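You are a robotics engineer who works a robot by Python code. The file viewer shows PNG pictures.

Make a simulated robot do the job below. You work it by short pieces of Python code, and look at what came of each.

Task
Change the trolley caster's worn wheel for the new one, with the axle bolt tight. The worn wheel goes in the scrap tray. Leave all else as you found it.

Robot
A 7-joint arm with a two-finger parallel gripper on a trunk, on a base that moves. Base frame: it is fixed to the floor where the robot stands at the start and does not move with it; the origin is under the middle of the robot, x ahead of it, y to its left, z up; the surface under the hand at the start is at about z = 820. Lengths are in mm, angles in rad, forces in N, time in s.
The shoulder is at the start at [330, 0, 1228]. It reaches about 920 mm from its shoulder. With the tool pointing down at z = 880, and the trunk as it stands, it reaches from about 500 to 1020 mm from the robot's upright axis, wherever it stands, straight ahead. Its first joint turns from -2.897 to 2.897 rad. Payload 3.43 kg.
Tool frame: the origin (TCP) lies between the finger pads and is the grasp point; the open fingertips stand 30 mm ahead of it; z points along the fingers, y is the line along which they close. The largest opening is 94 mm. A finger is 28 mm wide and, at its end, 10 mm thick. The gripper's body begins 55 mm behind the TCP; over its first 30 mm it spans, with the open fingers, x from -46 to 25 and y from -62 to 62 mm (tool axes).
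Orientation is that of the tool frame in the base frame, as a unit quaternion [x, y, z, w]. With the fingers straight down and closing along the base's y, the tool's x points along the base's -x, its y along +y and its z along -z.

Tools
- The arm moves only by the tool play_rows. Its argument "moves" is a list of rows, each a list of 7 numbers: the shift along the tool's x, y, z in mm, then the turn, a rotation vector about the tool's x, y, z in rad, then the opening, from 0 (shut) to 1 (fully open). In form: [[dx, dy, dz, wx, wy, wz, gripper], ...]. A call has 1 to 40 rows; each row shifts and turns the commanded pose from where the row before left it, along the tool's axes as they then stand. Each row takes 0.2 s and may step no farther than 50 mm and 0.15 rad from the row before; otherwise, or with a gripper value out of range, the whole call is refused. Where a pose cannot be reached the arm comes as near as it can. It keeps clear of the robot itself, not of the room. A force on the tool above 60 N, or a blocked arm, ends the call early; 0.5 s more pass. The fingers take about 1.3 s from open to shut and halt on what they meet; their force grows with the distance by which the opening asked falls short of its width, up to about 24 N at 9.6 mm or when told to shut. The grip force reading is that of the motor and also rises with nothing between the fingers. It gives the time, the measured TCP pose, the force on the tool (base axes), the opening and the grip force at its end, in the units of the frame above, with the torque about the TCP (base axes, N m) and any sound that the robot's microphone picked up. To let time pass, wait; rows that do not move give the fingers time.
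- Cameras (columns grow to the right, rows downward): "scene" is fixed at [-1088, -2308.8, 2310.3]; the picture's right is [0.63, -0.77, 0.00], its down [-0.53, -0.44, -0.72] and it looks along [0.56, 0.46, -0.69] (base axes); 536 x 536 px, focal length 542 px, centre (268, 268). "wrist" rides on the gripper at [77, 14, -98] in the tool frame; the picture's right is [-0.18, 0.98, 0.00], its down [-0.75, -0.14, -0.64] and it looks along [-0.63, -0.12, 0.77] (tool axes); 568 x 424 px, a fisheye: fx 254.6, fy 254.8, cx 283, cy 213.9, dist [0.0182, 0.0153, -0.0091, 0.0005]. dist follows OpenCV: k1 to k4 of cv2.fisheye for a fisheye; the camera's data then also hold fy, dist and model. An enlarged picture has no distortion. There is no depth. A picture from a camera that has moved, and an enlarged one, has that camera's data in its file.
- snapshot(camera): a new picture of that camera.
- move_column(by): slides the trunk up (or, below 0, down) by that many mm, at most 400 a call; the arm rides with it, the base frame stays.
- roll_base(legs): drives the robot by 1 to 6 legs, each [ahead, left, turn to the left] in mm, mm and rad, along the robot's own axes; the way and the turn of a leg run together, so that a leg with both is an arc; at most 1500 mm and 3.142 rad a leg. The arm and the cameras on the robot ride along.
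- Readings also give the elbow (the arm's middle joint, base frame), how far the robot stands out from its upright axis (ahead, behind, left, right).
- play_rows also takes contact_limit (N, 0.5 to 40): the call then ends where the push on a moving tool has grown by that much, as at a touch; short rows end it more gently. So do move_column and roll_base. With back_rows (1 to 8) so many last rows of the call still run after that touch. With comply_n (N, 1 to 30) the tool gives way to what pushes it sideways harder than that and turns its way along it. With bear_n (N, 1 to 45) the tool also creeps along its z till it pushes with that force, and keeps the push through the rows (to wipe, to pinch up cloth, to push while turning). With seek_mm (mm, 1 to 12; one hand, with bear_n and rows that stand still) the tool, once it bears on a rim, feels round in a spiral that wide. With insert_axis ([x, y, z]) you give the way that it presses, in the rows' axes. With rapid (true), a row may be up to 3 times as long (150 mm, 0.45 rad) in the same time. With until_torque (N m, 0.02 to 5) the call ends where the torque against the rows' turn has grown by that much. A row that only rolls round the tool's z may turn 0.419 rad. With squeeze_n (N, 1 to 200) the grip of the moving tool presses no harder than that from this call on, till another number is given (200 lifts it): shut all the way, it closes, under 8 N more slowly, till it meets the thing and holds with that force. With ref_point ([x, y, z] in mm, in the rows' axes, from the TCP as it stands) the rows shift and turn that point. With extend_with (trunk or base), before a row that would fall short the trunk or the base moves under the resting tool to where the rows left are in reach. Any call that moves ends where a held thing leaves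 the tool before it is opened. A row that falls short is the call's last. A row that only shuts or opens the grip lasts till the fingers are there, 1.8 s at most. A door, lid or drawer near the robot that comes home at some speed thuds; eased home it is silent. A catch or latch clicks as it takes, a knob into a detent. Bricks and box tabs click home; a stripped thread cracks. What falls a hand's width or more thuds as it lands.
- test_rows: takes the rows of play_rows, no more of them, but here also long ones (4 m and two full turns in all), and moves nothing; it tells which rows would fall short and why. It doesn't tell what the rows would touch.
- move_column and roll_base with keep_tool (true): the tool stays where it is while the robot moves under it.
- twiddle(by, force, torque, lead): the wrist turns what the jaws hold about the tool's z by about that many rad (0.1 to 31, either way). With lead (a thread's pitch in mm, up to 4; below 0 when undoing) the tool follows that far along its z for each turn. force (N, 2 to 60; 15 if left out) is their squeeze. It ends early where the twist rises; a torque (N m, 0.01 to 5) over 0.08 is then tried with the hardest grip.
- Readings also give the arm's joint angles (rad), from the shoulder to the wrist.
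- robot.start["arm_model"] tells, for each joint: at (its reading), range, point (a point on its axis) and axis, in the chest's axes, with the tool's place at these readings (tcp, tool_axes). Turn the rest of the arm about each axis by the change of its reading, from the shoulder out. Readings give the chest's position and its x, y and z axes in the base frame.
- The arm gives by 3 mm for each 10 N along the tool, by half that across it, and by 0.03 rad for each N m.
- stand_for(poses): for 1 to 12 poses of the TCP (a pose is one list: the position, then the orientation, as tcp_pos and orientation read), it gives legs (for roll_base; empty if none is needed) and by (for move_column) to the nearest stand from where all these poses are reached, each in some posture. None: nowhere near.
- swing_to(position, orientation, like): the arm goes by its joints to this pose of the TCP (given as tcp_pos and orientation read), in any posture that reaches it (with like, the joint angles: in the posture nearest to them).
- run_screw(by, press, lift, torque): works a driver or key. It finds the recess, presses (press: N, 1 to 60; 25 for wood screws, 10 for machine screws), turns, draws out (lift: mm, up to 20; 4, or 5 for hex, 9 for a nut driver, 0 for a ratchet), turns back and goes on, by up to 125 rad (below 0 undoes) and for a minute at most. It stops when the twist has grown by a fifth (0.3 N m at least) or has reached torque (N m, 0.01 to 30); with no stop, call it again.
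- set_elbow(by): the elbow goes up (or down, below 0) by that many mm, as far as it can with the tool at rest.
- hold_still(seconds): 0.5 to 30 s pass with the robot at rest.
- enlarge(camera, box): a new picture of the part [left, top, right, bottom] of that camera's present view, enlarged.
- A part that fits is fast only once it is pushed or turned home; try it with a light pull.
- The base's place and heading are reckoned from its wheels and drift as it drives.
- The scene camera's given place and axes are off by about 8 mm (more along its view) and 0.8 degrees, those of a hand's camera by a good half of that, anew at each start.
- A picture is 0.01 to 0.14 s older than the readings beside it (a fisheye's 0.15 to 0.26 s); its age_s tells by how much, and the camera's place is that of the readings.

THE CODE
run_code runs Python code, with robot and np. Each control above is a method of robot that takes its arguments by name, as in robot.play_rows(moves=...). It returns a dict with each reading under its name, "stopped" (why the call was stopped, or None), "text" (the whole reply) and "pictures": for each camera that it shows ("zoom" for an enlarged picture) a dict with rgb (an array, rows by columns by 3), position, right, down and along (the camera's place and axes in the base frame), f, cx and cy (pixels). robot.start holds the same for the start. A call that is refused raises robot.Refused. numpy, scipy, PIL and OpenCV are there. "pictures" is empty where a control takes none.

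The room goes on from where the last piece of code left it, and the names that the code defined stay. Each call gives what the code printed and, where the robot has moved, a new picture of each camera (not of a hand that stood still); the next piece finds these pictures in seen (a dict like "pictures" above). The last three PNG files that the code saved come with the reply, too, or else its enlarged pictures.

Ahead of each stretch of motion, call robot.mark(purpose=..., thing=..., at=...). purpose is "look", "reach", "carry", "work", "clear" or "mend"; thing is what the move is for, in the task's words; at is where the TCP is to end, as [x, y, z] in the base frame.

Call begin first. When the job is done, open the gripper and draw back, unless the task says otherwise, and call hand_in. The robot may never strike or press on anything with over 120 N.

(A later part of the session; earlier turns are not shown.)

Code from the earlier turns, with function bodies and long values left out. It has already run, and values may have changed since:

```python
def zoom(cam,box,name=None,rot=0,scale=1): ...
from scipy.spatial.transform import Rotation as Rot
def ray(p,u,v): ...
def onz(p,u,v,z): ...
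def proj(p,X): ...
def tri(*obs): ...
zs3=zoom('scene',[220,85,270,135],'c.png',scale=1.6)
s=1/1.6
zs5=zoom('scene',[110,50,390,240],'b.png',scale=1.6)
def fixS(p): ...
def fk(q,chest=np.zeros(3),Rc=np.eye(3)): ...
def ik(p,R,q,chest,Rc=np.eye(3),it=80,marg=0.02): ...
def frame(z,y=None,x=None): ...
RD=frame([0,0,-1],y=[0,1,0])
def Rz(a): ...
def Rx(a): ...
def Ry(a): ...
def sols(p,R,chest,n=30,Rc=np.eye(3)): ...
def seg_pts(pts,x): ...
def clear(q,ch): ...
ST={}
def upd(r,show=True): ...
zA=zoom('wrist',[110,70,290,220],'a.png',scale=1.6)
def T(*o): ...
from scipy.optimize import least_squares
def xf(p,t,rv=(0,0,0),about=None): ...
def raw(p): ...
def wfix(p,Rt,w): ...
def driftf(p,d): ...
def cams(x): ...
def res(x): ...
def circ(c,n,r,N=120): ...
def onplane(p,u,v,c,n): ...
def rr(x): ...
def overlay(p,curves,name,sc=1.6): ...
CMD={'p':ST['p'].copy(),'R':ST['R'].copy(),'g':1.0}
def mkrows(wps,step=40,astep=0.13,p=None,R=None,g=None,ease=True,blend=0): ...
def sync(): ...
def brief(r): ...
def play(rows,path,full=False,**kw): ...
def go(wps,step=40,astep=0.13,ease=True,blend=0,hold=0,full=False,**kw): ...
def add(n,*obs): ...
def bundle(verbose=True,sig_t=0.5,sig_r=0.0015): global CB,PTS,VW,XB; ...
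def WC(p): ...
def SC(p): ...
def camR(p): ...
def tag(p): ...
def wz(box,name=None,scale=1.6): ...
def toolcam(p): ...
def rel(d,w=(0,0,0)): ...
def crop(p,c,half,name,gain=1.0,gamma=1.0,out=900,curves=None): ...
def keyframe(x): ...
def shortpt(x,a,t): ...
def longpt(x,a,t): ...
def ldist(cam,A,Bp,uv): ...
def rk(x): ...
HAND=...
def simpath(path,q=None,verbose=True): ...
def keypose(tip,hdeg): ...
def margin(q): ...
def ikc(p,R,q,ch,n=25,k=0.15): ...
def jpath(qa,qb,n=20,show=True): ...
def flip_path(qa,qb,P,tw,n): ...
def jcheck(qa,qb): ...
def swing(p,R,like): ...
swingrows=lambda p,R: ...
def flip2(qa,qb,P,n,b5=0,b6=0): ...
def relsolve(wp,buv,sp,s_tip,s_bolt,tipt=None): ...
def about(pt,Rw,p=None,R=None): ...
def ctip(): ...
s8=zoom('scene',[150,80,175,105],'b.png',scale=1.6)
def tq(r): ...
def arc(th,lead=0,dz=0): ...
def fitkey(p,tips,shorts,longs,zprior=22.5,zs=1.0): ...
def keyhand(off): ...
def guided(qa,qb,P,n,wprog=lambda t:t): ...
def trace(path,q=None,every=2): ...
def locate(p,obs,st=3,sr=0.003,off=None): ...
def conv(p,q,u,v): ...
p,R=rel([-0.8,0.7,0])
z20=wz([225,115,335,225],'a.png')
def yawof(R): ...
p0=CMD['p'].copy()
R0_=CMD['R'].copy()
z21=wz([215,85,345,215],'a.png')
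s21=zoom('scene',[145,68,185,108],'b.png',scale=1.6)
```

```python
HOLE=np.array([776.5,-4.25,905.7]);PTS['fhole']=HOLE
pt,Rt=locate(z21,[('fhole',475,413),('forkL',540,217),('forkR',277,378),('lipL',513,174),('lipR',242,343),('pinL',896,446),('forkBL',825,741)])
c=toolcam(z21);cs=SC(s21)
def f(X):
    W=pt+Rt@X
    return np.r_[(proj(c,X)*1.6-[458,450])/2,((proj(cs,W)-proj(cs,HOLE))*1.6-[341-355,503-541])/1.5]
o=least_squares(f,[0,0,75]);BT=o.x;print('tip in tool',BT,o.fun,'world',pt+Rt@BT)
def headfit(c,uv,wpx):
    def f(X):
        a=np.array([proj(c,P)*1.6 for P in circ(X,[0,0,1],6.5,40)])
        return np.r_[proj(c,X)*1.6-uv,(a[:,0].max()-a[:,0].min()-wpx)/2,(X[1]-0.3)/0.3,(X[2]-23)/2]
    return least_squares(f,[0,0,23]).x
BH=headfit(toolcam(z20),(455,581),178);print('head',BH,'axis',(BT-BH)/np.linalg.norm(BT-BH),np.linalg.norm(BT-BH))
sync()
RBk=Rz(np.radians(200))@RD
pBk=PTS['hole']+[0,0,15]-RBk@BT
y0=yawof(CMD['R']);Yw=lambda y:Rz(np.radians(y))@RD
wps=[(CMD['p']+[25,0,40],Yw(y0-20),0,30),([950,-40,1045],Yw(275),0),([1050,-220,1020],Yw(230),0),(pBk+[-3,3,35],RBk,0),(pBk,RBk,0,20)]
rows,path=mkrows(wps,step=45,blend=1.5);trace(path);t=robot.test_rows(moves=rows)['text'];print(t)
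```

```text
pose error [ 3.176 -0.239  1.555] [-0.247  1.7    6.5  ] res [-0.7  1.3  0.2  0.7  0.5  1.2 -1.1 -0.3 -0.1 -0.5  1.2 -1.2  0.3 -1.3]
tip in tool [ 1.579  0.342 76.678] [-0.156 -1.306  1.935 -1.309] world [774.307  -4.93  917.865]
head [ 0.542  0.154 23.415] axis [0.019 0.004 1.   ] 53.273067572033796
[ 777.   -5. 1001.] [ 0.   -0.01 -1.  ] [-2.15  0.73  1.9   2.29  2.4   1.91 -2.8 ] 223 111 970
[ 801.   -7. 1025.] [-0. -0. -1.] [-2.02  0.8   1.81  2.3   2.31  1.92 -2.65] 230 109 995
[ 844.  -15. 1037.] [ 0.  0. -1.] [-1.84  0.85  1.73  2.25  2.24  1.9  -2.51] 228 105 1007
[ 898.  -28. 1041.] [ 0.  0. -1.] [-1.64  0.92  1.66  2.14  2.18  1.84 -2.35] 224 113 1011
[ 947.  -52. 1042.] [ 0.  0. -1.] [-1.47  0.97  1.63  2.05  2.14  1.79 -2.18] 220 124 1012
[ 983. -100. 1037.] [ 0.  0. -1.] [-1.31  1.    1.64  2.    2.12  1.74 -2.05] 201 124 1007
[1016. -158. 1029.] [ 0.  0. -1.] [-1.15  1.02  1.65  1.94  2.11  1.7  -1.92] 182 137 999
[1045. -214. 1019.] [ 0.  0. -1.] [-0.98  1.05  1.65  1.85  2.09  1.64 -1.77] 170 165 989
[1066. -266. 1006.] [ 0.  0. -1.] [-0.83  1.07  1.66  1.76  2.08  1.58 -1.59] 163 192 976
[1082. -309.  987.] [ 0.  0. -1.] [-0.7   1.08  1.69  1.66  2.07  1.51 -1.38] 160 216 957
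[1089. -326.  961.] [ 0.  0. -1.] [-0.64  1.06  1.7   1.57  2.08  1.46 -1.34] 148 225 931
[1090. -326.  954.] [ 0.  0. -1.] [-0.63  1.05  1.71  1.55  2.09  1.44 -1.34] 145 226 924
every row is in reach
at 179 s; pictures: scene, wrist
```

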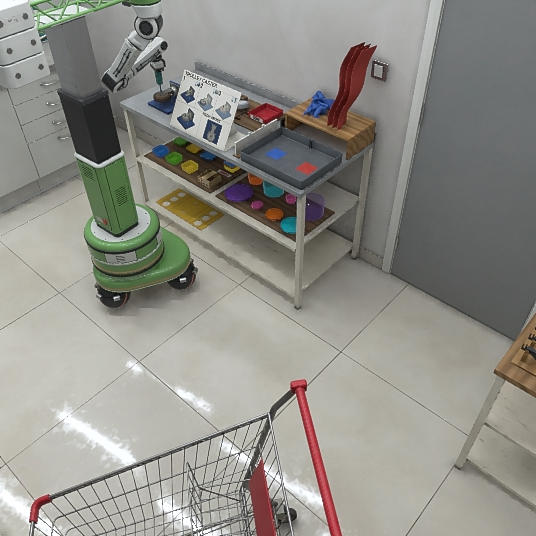

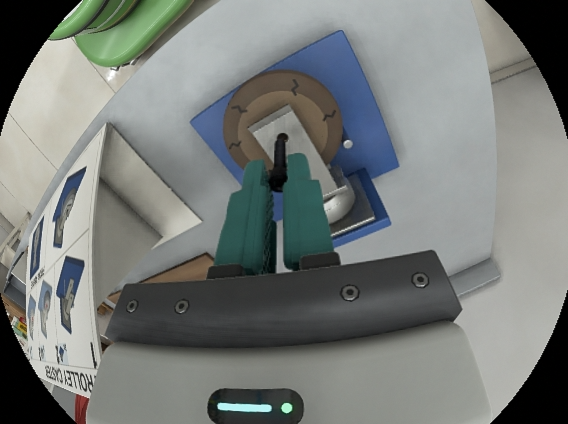

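```python
RBk=Yw(245);pBk=PTS['hole']+[0,0,14]-RBk@BT
wps=[(CMD['p']+[25,0,40],Yw(y0-14),0,30),([950,-40,1045],Yw(295),0),([1050,-220,1020],Yw(265),0),(pBk+[-3,3,35],RBk,0),(pBk,RBk,0,20)]
rows,path=mkrows(wps,step=45,blend=1.5);q=simpath(path);t=robot.test_rows(moves=rows)['text'];print(t)
if t.startswith('every') and clear(q,ST['ch'])>120:
    r=play(rows,path)
    z22=wz([195,55,375,235],'a.png');s22=zoom('scene',[225,80,265,120],'b.png',scale=1.6)
```

```text
rows 17 err 0.0001 arm-card 120 hand-card 105 margin 0.07 q [-0.626  0.969  1.608  1.535  2.172  1.52  -2.07 ] elbow [ 819.191 -120.165 1196.035]
every row is in reach
at 179 s; pictures: scene, wrist
```

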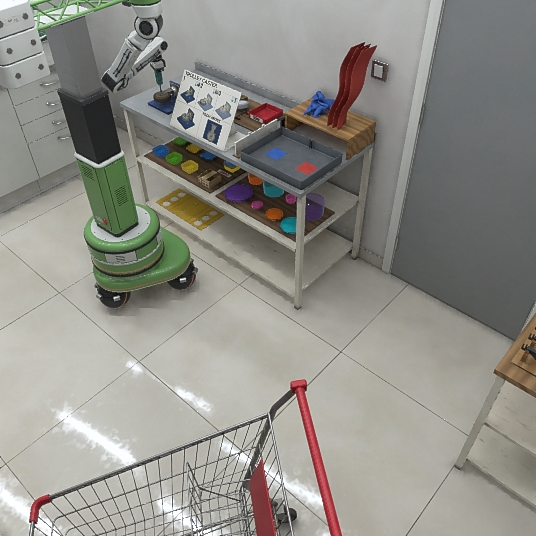

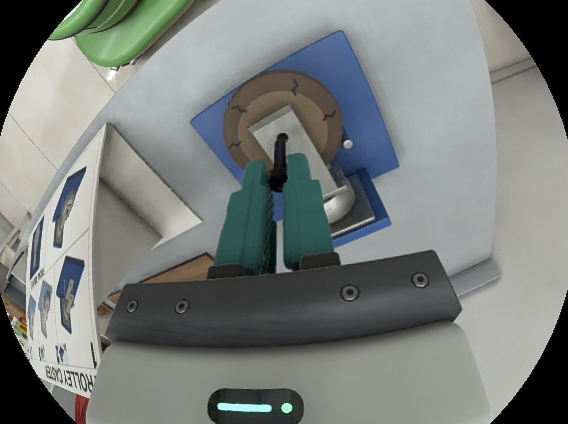

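```python
cA=WC(zA)
print('backsplash foot',onz(cA,600*s,822*s,823),onz(cA,900*s,792*s,823))
print('top',tri((cA,750*s,864*s),(SC(zs3),700*s,45*s)))
cs=SC(zs5);print('table back corner',onz(cs,812*s,420*s,823),'wall foot',onz(cs,800*s,790*s,0))
RBk=Yw(205);pBk=PTS['hole']+[0,0,14]-RBk@BT
wps=[(CMD['p']+[25,0,40],Yw(y0-25),0,30),([950,-40,1045],Yw(260),0),([1050,-220,1020],Yw(220),0),(pBk+[-3,3,35],RBk,0),(pBk,RBk,0,20)]
rows,path=mkrows(wps,step=45,blend=1.5);q=simpath(path);print(max((p+HAND@R.T)[:,0].max() for p,R,g in path))
```

```text
backsplash foot [1216.251 -461.636  823.   ] [1228.639 -240.927  823.   ]
top (array([1236.961, -349.412,  867.53 ]), [0.47, 0.47])
table back corner [ 1192.243 -1154.885   823.   ] wall foot [ 1203.262 -1242.843     0.   ]
rows 22 err 0.0 arm-card 140 hand-card 109 margin 0.1 q [-0.632  1.038  1.69   1.546  2.104  1.456 -1.415] elbow [ 828.064 -111.085 1214.952]
1204.6599389602188
at 179 s; pictures: none, as the robot has not moved
```

```python
RBk=Yw(215);pBk=PTS['hole']+[0,0,14]-RBk@BT
wps=[(CMD['p']+[25,0,40],Yw(y0-25),0,30),([950,-40,1045],Yw(260),0),([1050,-220,1020],Yw(225),0),(pBk+[-3,3,35],RBk,0),(pBk,RBk,0,20)]
rows,path=mkrows(wps,step=45,blend=1.5);q=simpath(path);t=robot.test_rows(moves=rows)['text'];print(t)
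if t.startswith('every') and clear(q,ST['ch'])>125:
    r=play(rows,path)
    z22=wz([195,55,375,235],'a.png');s22=zoom('scene',[225,80,265,120],'b.png',scale=1.6)
```

```text
rows 21 err 0.0 arm-card 134 hand-card 109 margin 0.1 q [-0.631  1.018  1.667  1.543  2.123  1.474 -1.578] elbow [ 825.495 -113.349 1209.491]
every row is in reach
t 183.2 tcp [1092.4, -327.3, 956.4] F [0.0, 1.3, 0.1] T [0.0, 0.02, 0.02] w 11.7 gf 23.8 | stop: None
   q [-0.623, 1.098, 1.749, 1.545, 2.044, 1.398, -1.616] elbow [838.4, -107.0, 1235.2] dp [ 2.562 -0.807  3.344] dR [-0.004 -0.001  0.   ] {}
at 183 s; pictures: scene, wrist, a.png, b.png
```

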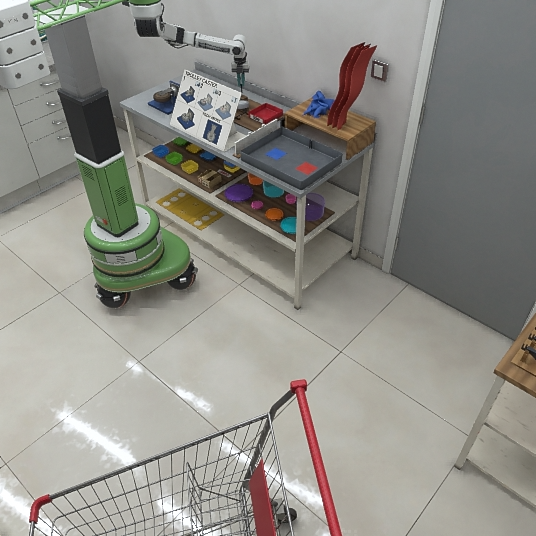

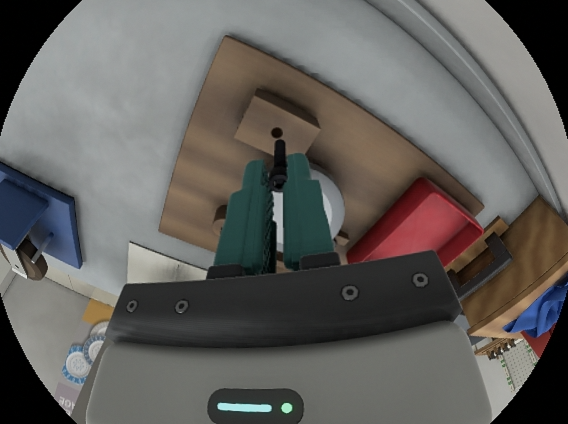

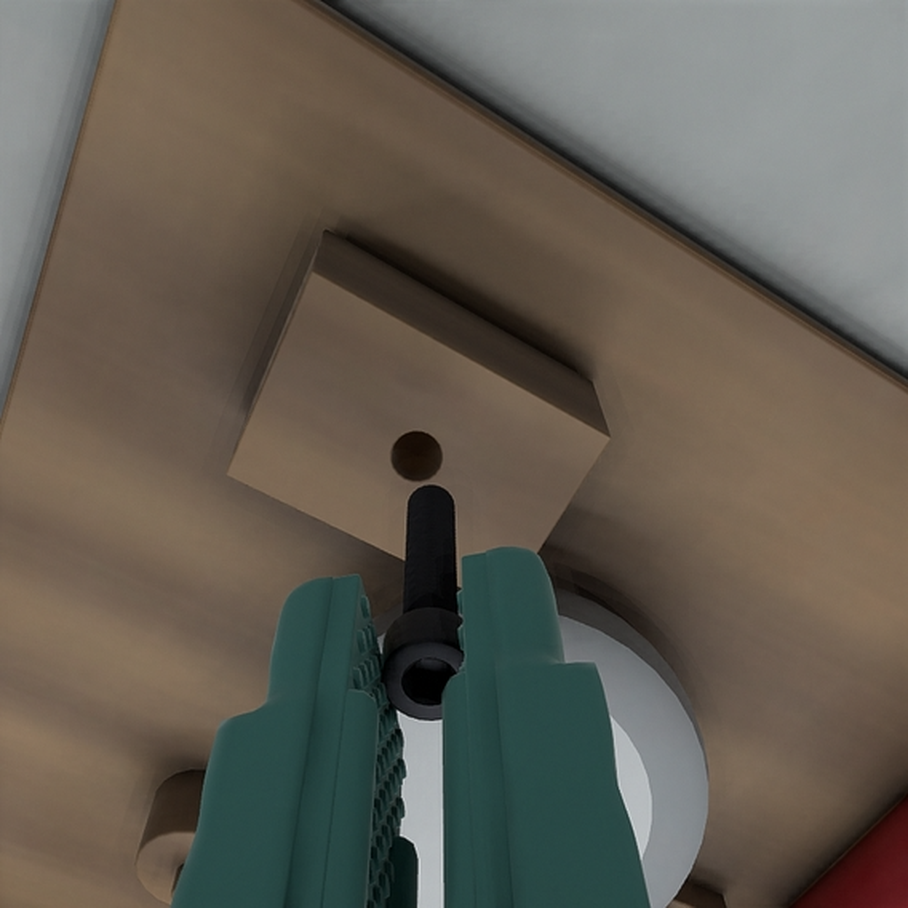

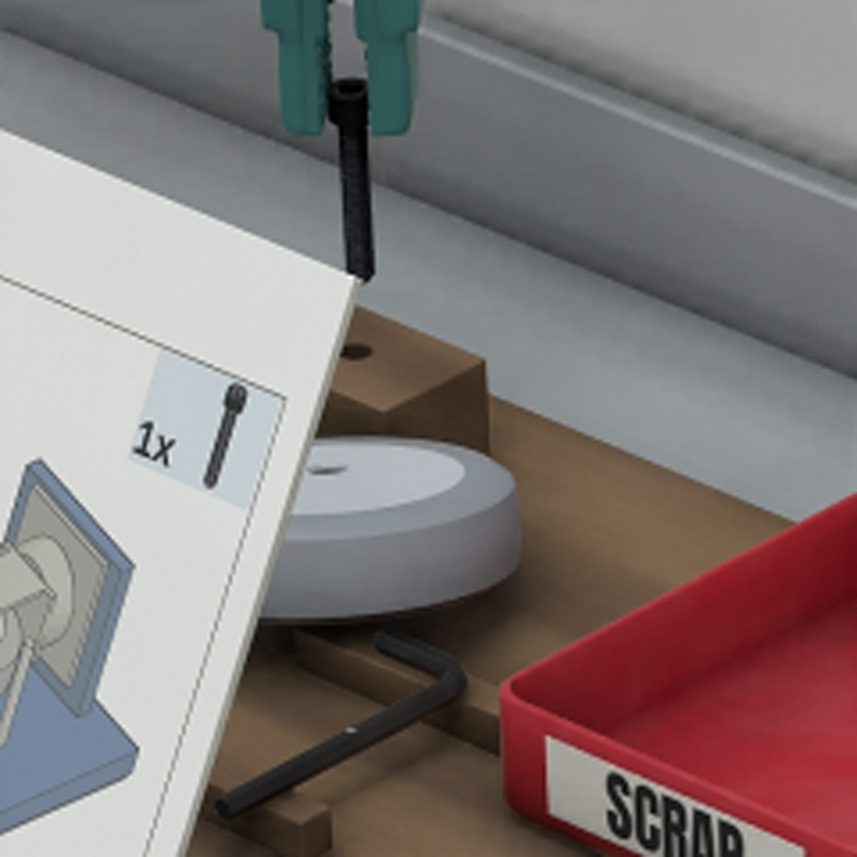

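```python
pt,Rt=locate(z22,[('hole',416,456),('blk4',313,271),('blk2',611,437),('blk3',227,475)])
print('tip by wrist',pt+Rt@BT,'hole',PTS['hole'],proj(toolcam(z22),BT)*1.6)
Hn,tip=relsolve(z22,(416,456),s22,(361,276),(355,351),tipt=BT)
```

```text
pose error [-1.299 -3.524  1.652] [-0.541 -0.003 -0.534] res [ 0.6  0.3 -0.3 -0.1 -0.1  0.4 -0.1 -0.4]
tip by wrist [1091.514 -328.41   880.73 ] hole [1091.328 -325.867  862.379] [430.635 503.62 ]
bolt [1091.493 -322.57   857.55 ] tip [1092.812 -324.844  879.078] diff [ -1.32    2.274 -21.528] res [ 0.143 -0.04  -0.16  -0.012] scene tip px [354.531 289.144]
at 183 s; pictures: none, as the robot has not moved
```

```python
cs=SC(s22);a=proj(cs,pt+Rt@BH)*1.6;b=proj(cs,pt+Rt@BT)*1.6;print(a,b,b-a,'seen',np.array([361-348,276-87]))
for y in (-16,-6,6,16):print(proj(cs,pt+Rt@[-14,y,30])*1.6)
print(proj(cs,PTS['hole'])*1.6)
f=crop(s22,(355,200),110,'a.png',gain=1.5)
```

```text
[350.677  99.751] [361.186 288.893] [ 10.509 189.142] seen [ 13 189]
[285.082 147.25 ]
[322.864 147.945]
[368.222 148.778]
[406.036 149.473]
[356.418 350.991]
at 183 s; pictures: a.png
```

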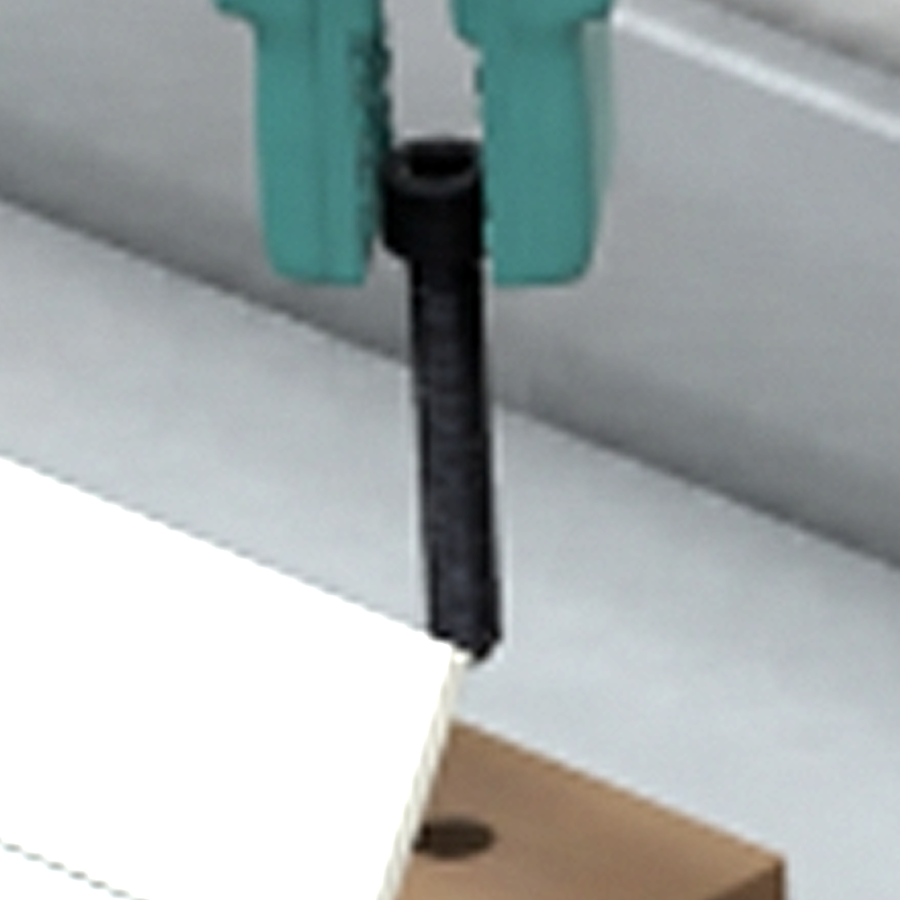

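```python
p0=CMD['p'].copy()
r=go([(p0+[-1.3,2.3,-14],None,0,5),(p0+[-1.3,2.3,-26],None,0,2.5),(p0+[-1.3,2.3,-54],None,0,4)],ease=False,contact_limit=4)
z23=wz([195,55,375,235],'a.png');s23=zoom('scene',[225,80,265,120],'b.png',scale=1.6)
```

```text
t 186.9 tcp [1092.8, -324.3, 905.0] F [-0.4, -0.2, 1.4] T [0.02, 0.05, -0.01] w 11.7 gf 24.1 | stop: stopped in row 15: the force on the tool changed by as much as was asked; the commanded pose now lies on the row's line, as far along as the tool got
   q [-0.592, 1.038, 1.787, 1.422, 2.082, 1.307, -1.567] elbow [831.4, -123.3, 1214.3] dp [ 4.262 -0.107  5.944] dR [-0.004 -0.001 -0.002] {}
at 187 s; pictures: scene, wrist, a.png, b.png
```

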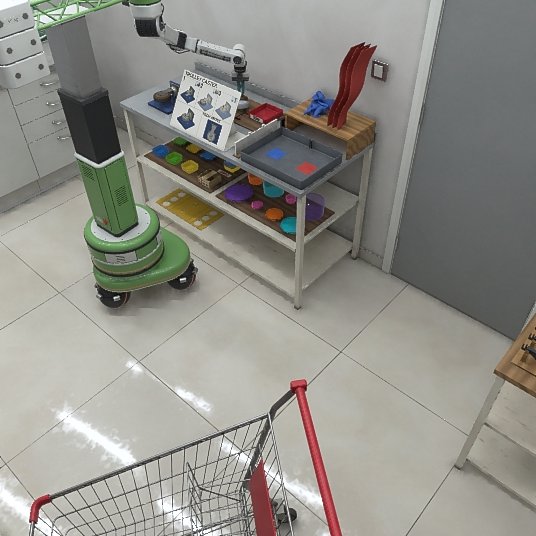

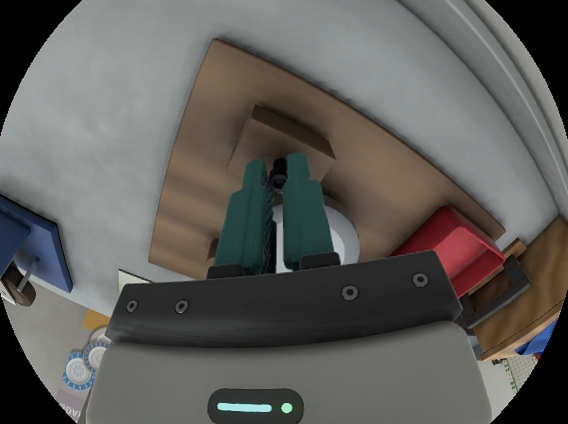

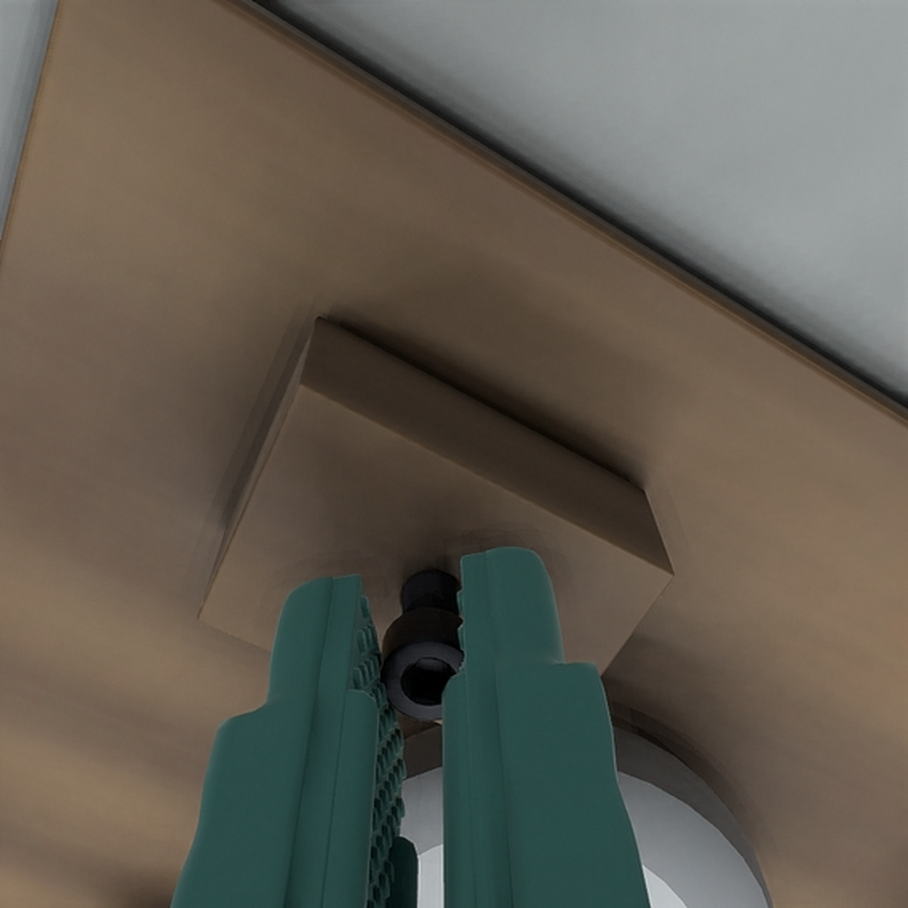

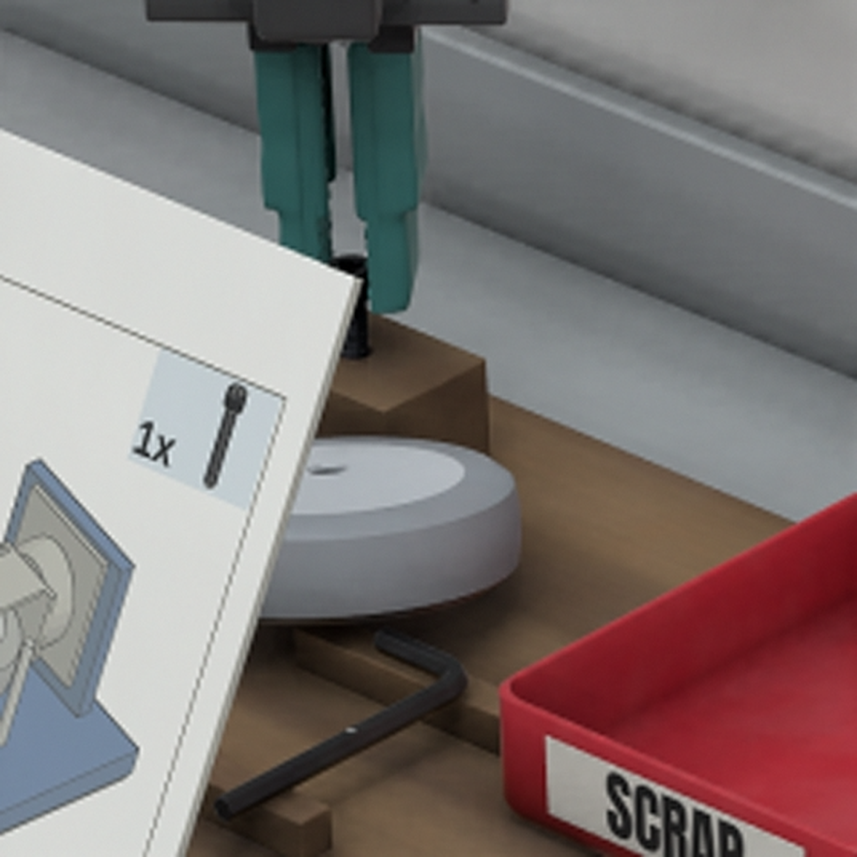

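```python
BOLTPARK=(ST['p'].copy(),ST['R'].copy(),z23)
robot.mark(purpose='clear',thing='axle bolt',at=list(map(float,CMD['p']+[0,0,40])))
r=go([(CMD['p'],None,0.25)],ease=False)
FX=np.array([np.cos(np.radians(-3.4)),np.sin(np.radians(-3.4)),0]);FY=np.cross([0,0,1],FX)
RW=Yw(176.6);WC0=np.array([776.5,-4.3,0])
pW=WC0-FX*42+[0,0,965]
wps=[(CMD['p']+[0,0,40],None,0.27,25),([1040,-220,1010],Yw(205),0.7),([930,-30,1020],Yw(190),1.0),(pW+[20,0,35],RW,1.0),(pW,RW,1.0,25)]
rows,path=mkrows(wps,step=45,blend=1.2);trace(path);t=robot.test_rows(moves=rows)['text'];print(t)
```

```text
t 187.7 tcp [1090.3, -324.6, 905.4] F [0.3, -0.8, -0.5] T [0.02, 0.02, 0.0] w 23.9 gf 0.1 | stop: None
   q [-0.592, 1.037, 1.787, 1.424, 2.084, 1.307, -1.569] elbow [832.2, -125.2, 1215.3] dp [-2.5 -0.3  0.4] dR [0. 0. 0.] {'mean force': [0.23, -0.11, 0.56]}
[1093. -324.  917.] [ 0. -0. -1.] [-0.6   1.05  1.78  1.45  2.08  1.33 -1.58] 138 228 887
[1077. -294.  963.] [ 0. -0. -1.] [-0.73  1.11  1.78  1.64  2.05  1.41 -1.56] 161 205 932
[1043. -227. 1000.] [ 0. -0. -1.] [-0.95  1.18  1.82  1.84  2.01  1.46 -1.42] 189 172 970
[1002. -154. 1013.] [ 0.  0. -1.] [-1.16  1.24  1.87  1.97  2.    1.44 -1.23] 207 156 983
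[ 958.  -79. 1017.] [ 0.  0. -1.] [-1.36  1.29  1.92  2.04  1.98  1.4  -1.  ] 227 131 987
[ 898.  -28. 1016.] [ 0.  0. -1.] [-1.56  1.34  2.    2.13  2.    1.35 -0.8 ] 233 113 986
[ 815.  -12. 1007.] [ 0.  0. -1.] [-1.78  1.39  2.13  2.28  2.09  1.29 -0.65] 221 118 977
[751.  -2. 986.] [ 0. -0. -1.] [-1.94  1.41  2.26  2.34  2.2   1.22 -0.51] 224 125 956
[735.  -2. 965.] [ 0. -0. -1.] [-1.98  1.39  2.33  2.31  2.26  1.19 -0.49] 220 125 935
every row is in reach
at 188 s; pictures: scene, wrist
```

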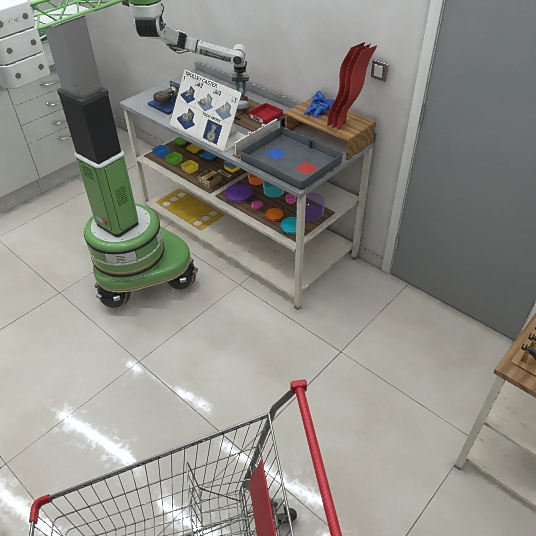

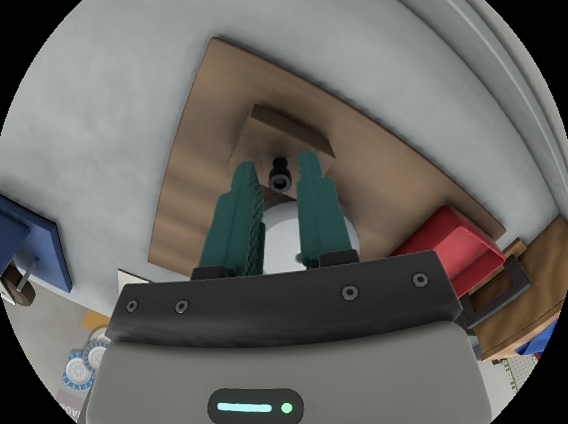

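```python
z24b=wz([225,115,335,225])
robot.mark(purpose='reach',thing='worn wheel',at=list(map(float,WC0-FX*32+[0,0,905])))
r=play(rows,path)
z24=wz([150,20,420,260],'a.png');s24=zoom('scene',[140,68,185,113],'b.png',scale=1.6)
```

```text
t 191.9 tcp [731.3, -2.7, 964.2] F [-0.3, -0.1, -0.2] T [-0.01, 0.03, -0.02] w 92.2 gf 0.1 | stop: None
   q [-1.981, 1.4, 2.337, 2.323, 2.265, 1.173, -0.504] elbow [428.0, 73.1, 1315.2] dp [-3.274 -0.891 -0.8  ] dR [-0.002 -0.006  0.009] {}
at 192 s; pictures: scene, wrist, a.png, b.png
```

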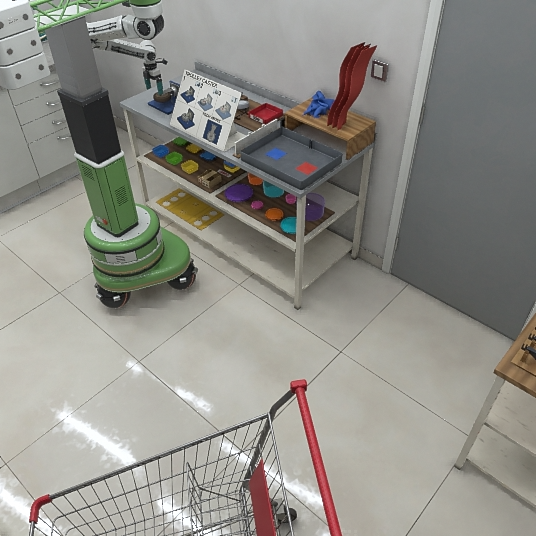

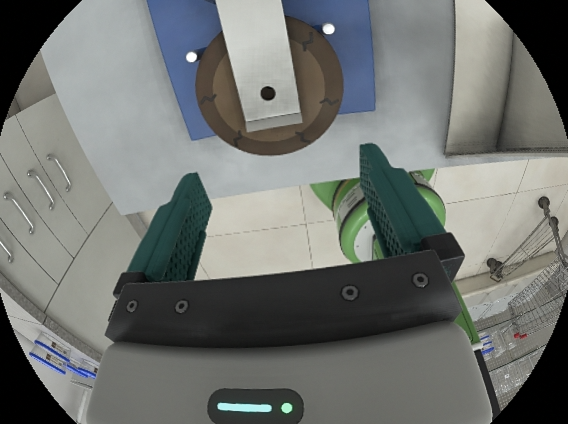

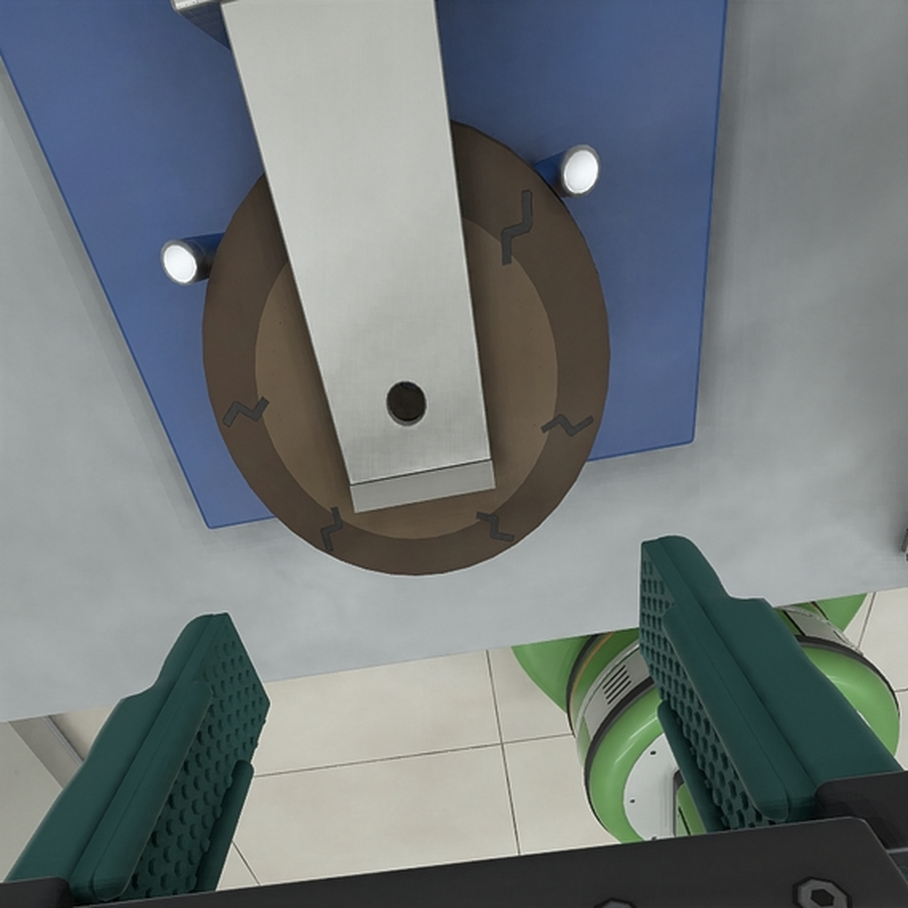

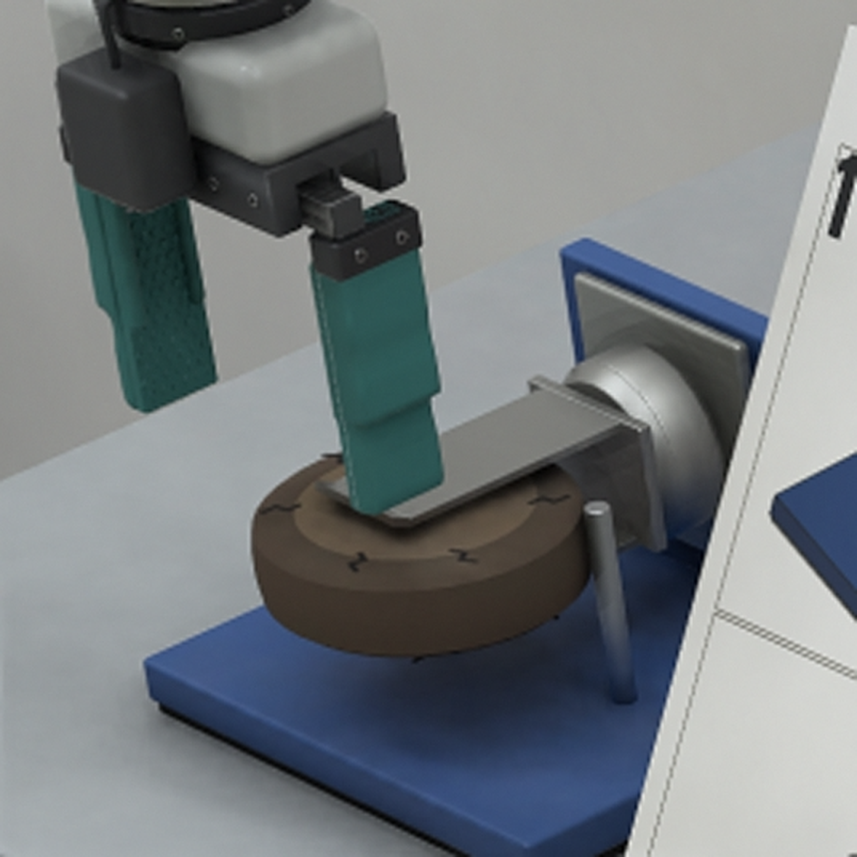

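```python
pt,Rt=locate(z24,[('fhole',406,403),('forkL',350,486),('forkR',492,459),('lipL',356,513),('lipR',495,488),('pinL',179,262),('pinR',580,171),('baseFR',693,442),('baseFL',208,529)])
def truecam(p,pt,Rt):
    tc=toolcam(p);o=dict(tc);o['position']=pt+Rt@tc['position']
    for k in('right','down','along'):o[k]=Rt@tc[k]
    return o
c24=truecam(z24,pt,Rt);cs=SC(s8)
off=np.array([402,415])-proj(cs,PTS['bolt'])*1.6;print(off)
cs=dict(cs);cs['cx']+=off[0]/1.6;cs['cy']+=off[1]/1.6
cv=[circ([776.5,-4.25,901.3],[0,0,1],35.5),circ([776.5,-4.25,897],[0,0,1],49.3),circ([776.5,-4.25,886.5],[0,0,1],50),circ([776.5,-4.25,876],[0,0,1],49.3)]
overlay(c24,cv,'a.png');overlay(cs,cv,'b.png')
print(pt,ST['p'],CMD['p'],Rt)
```

```text
pose error [ 2.291 -0.304  1.975] [-0.73  -0.768 -0.377] res [ 0.1  0.2 -0.4 -0.3 -0.6 -0.1 -0.2 -0.   0.3  0.2  0.1  0.5  0.4 -0.2  0.4 -0.  -0.3 -0.5]
[ 0.93 -1.28]
[732.726  -1.166 965.91 ] [731.3  -2.7 964.2] [734.574  -1.809 965.   ] [[ 0.999 -0.051  0.003]
 [-0.051 -0.999 -0.003]
 [ 0.003  0.002 -1.   ]]
at 192 s; pictures: a.png, b.png
```

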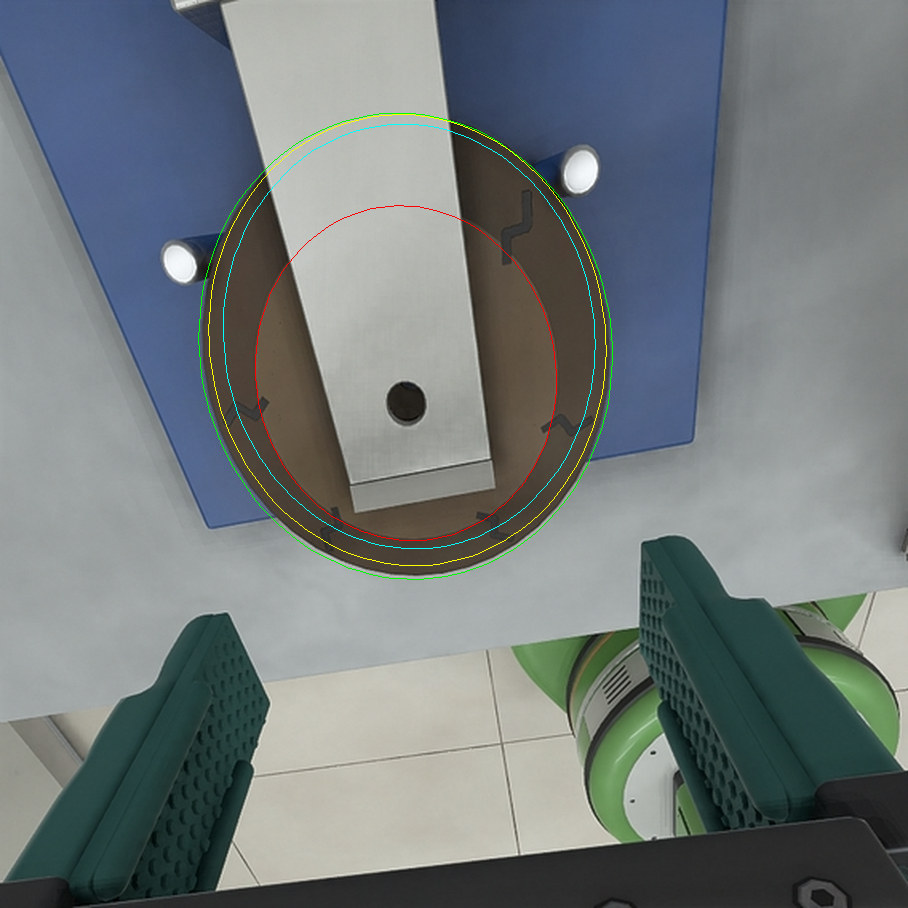

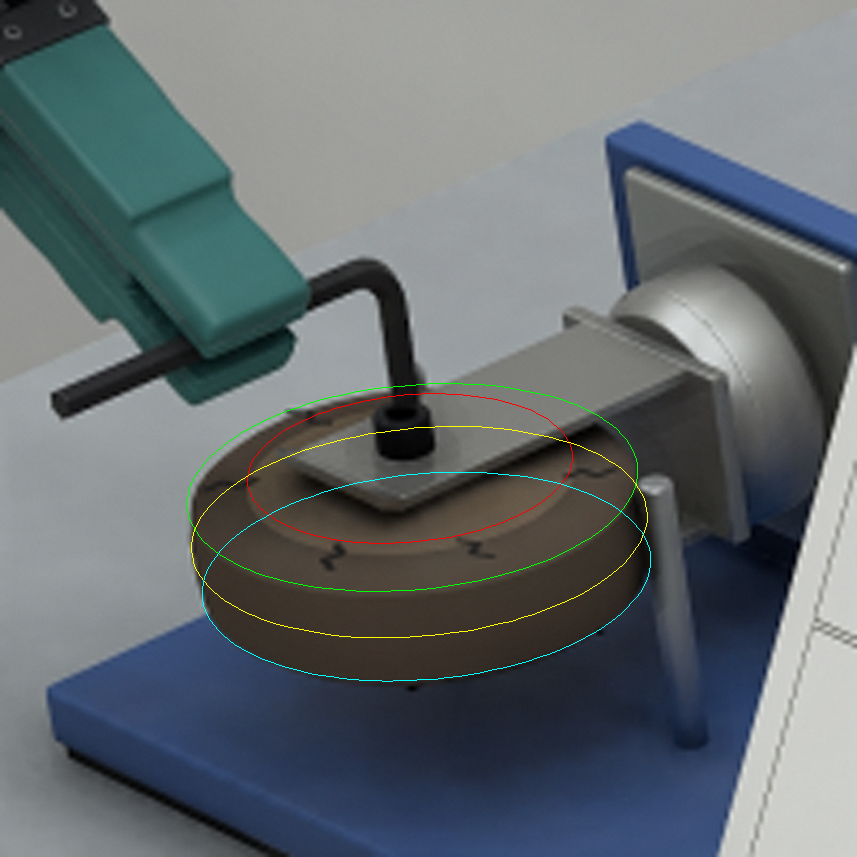

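```python
Rfix=Rot.from_rotvec([0.0,0.003,-0.006]).as_matrix()@CMD['R']
p0=CMD['p']+CMD['R']@[2,0.8,0]
r=go([(p0+[0,0,-50],Rfix,1.0,22),(p0+FX*4+[0,0,-60],Rfix,1.0,10)],blend=0.5)
r=go([(CMD['p']+FX*12,None,1.0,1.5)],ease=False,contact_limit=3)
z25=wz([150,20,420,260],'a.png');s25=zoom('scene',[140,75,185,120],'b.png',scale=1.6)
```

```text
t 193.2 tcp [736.5, -4.2, 903.7] F [-0.1, 0.9, 0.2] T [-0.04, -0.01, -0.04] w 92.2 gf 0.1 | stop: None
   q [-1.941, 1.29, 2.416, 2.175, 2.356, 1.127, -0.49] elbow [447.5, 65.1, 1276.5] dp [-4.016 -1.236 -1.3  ] dR [0.004 0.001 0.005] {}
t 194.9 tcp [742.9, -4.2, 904.7] F [-0.9, 1.5, 0.7] T [0.01, 0.0, 0.05] w 92.4 gf 0.0 | stop: stopped in row 6: the force on the tool changed by as much as was asked; the commanded pose now lies on the row's line, as far along as the tool got
   q [-1.927, 1.286, 2.403, 2.168, 2.347, 1.134, -0.499] elbow [454.5, 64.1, 1280.1] dp [-9.595 -0.525 -0.3  ] dR [0.006 0.001 0.011] {}
at 195 s; pictures: scene, wrist, a.png, b.png
```

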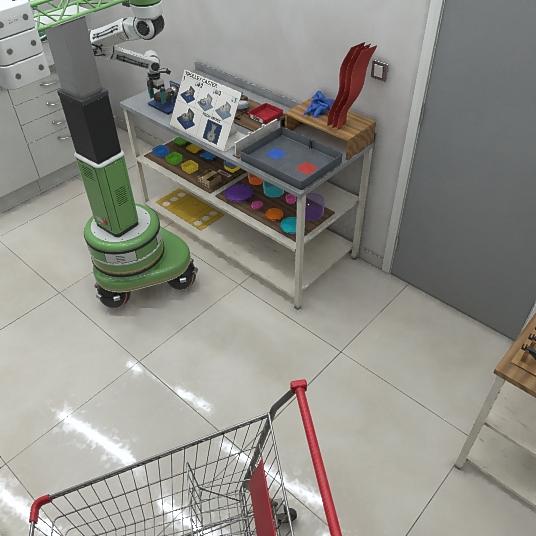

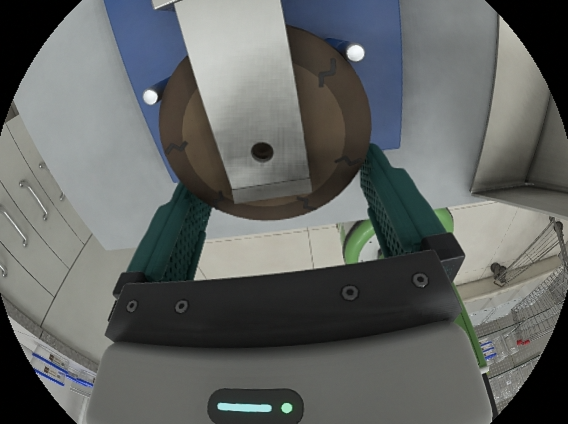

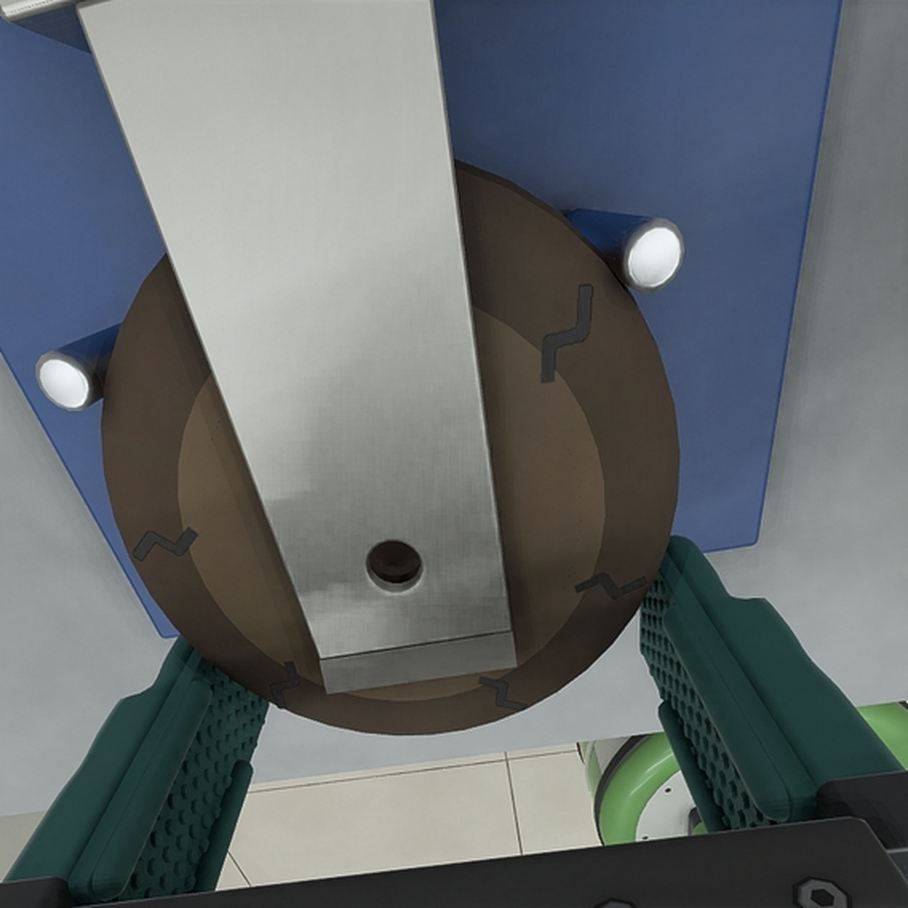

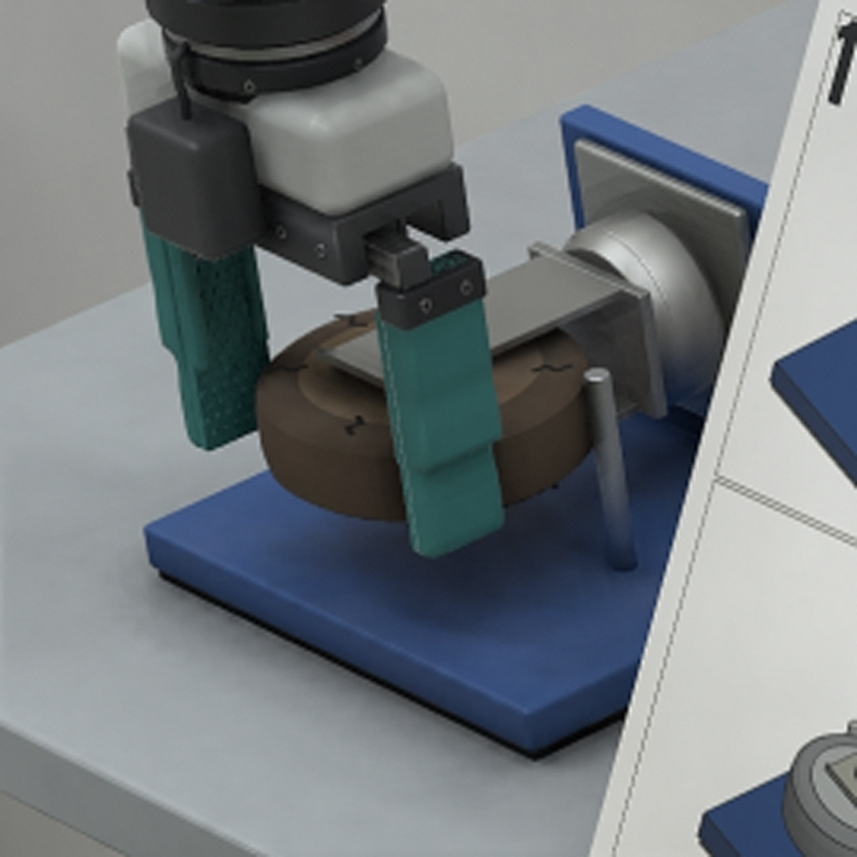

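```python
pt,Rt=locate(z25,[('fhole',394,565),('forkL',320,659),('forkR',513,631),('lipL',327,694),('lipR',516,666),('pinL',63,381),('pinR',654,254),('baseFR',758,545),('forkBL',79,8)])
print(pt,'wheel centre in tool',Rt.T@(np.array([776.5,-4.25,885.3])-pt),Rt[:,2],yawof(Rt))
overlay(truecam(z25,pt,Rt),[circ([776.5,-4.25,899],[0,0,1],36),circ([776.5,-4.25,895.5],[0,0,1],49)],'a.png')
```

```text
pose error [ 0.375 -1.962 -1.543] [-0.497 -1.628  2.392] res [ 0.5  0.2 -0.4  0.1 -0.7 -0.8  0.7 -0.6  0.8  0.2  1.5  0.1  0.1  0.9 -0.1 -0.2 -1.6 -0.2]
[743.218  -3.298 903.849] wheel centre in tool [33.377 -0.712 18.388] [-0.005  0.005 -1.   ] 176.9769476261187
at 195 s; pictures: a.png
```

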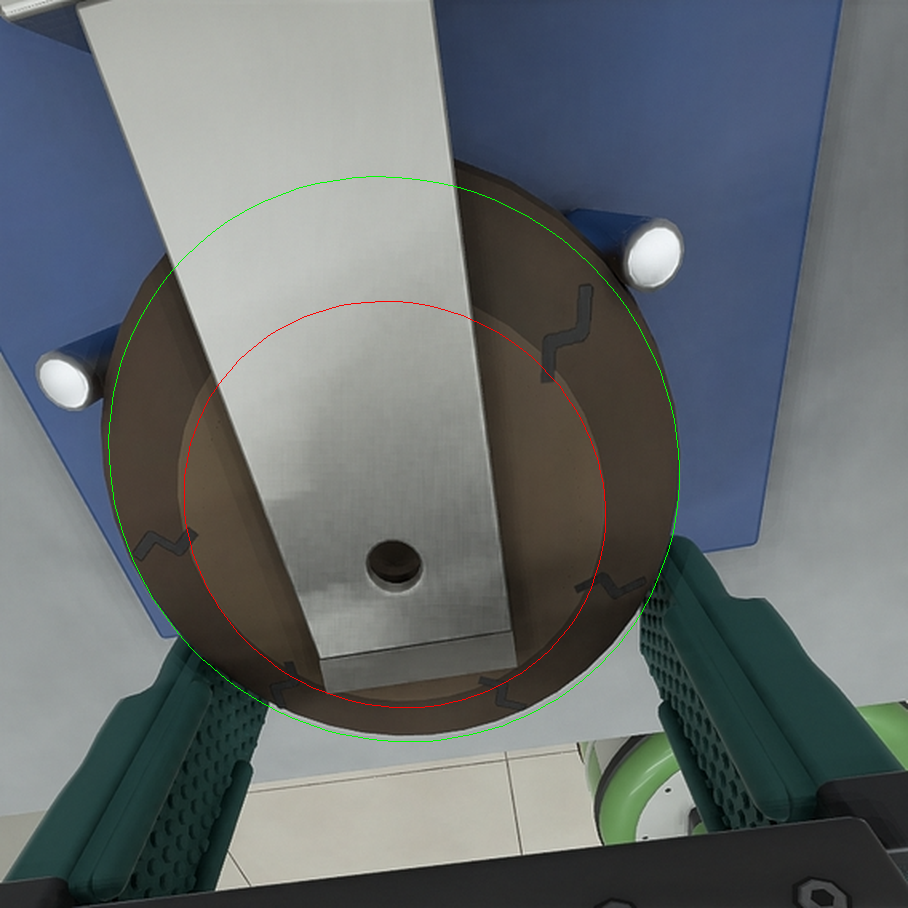

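```python
p,R=rel([2.5,-1.0,0])
r=go([(p,R,1.0,1.0)],ease=False,contact_limit=7)
r=go([(CMD['p'],None,0.0)],ease=False,hold=3)
z26=wz([150,20,420,260],'a.png')
```

```text
t 195.8 tcp [744.8, -1.0, 905.8] F [-2.3, 1.7, 0.5] T [0.03, 0.05, 0.17] w 92.2 gf 1.0 | stop: None
   q [-1.923, 1.29, 2.398, 2.162, 2.335, 1.126, -0.487] elbow [452.2, 65.9, 1276.3] dp [-0.65   2.336  1.105] dR [-0.008 -0.004 -0.006] {}
t 196.9 tcp [745.1, -0.7, 905.9] F [-3.2, 3.2, 1.3] T [0.03, 0.0, 0.01] w 91.8 gf 23.9 | stop: None
   q [-1.922, 1.29, 2.396, 2.161, 2.334, 1.126, -0.485] elbow [453.5, 68.7, 1279.4] dp [-0.35   2.636  1.205] dR [-0.008 -0.002 -0.008] {'mean force': [-1.74, 2.29, 0.25]}
at 197 s; pictures: scene, wrist, a.png
```

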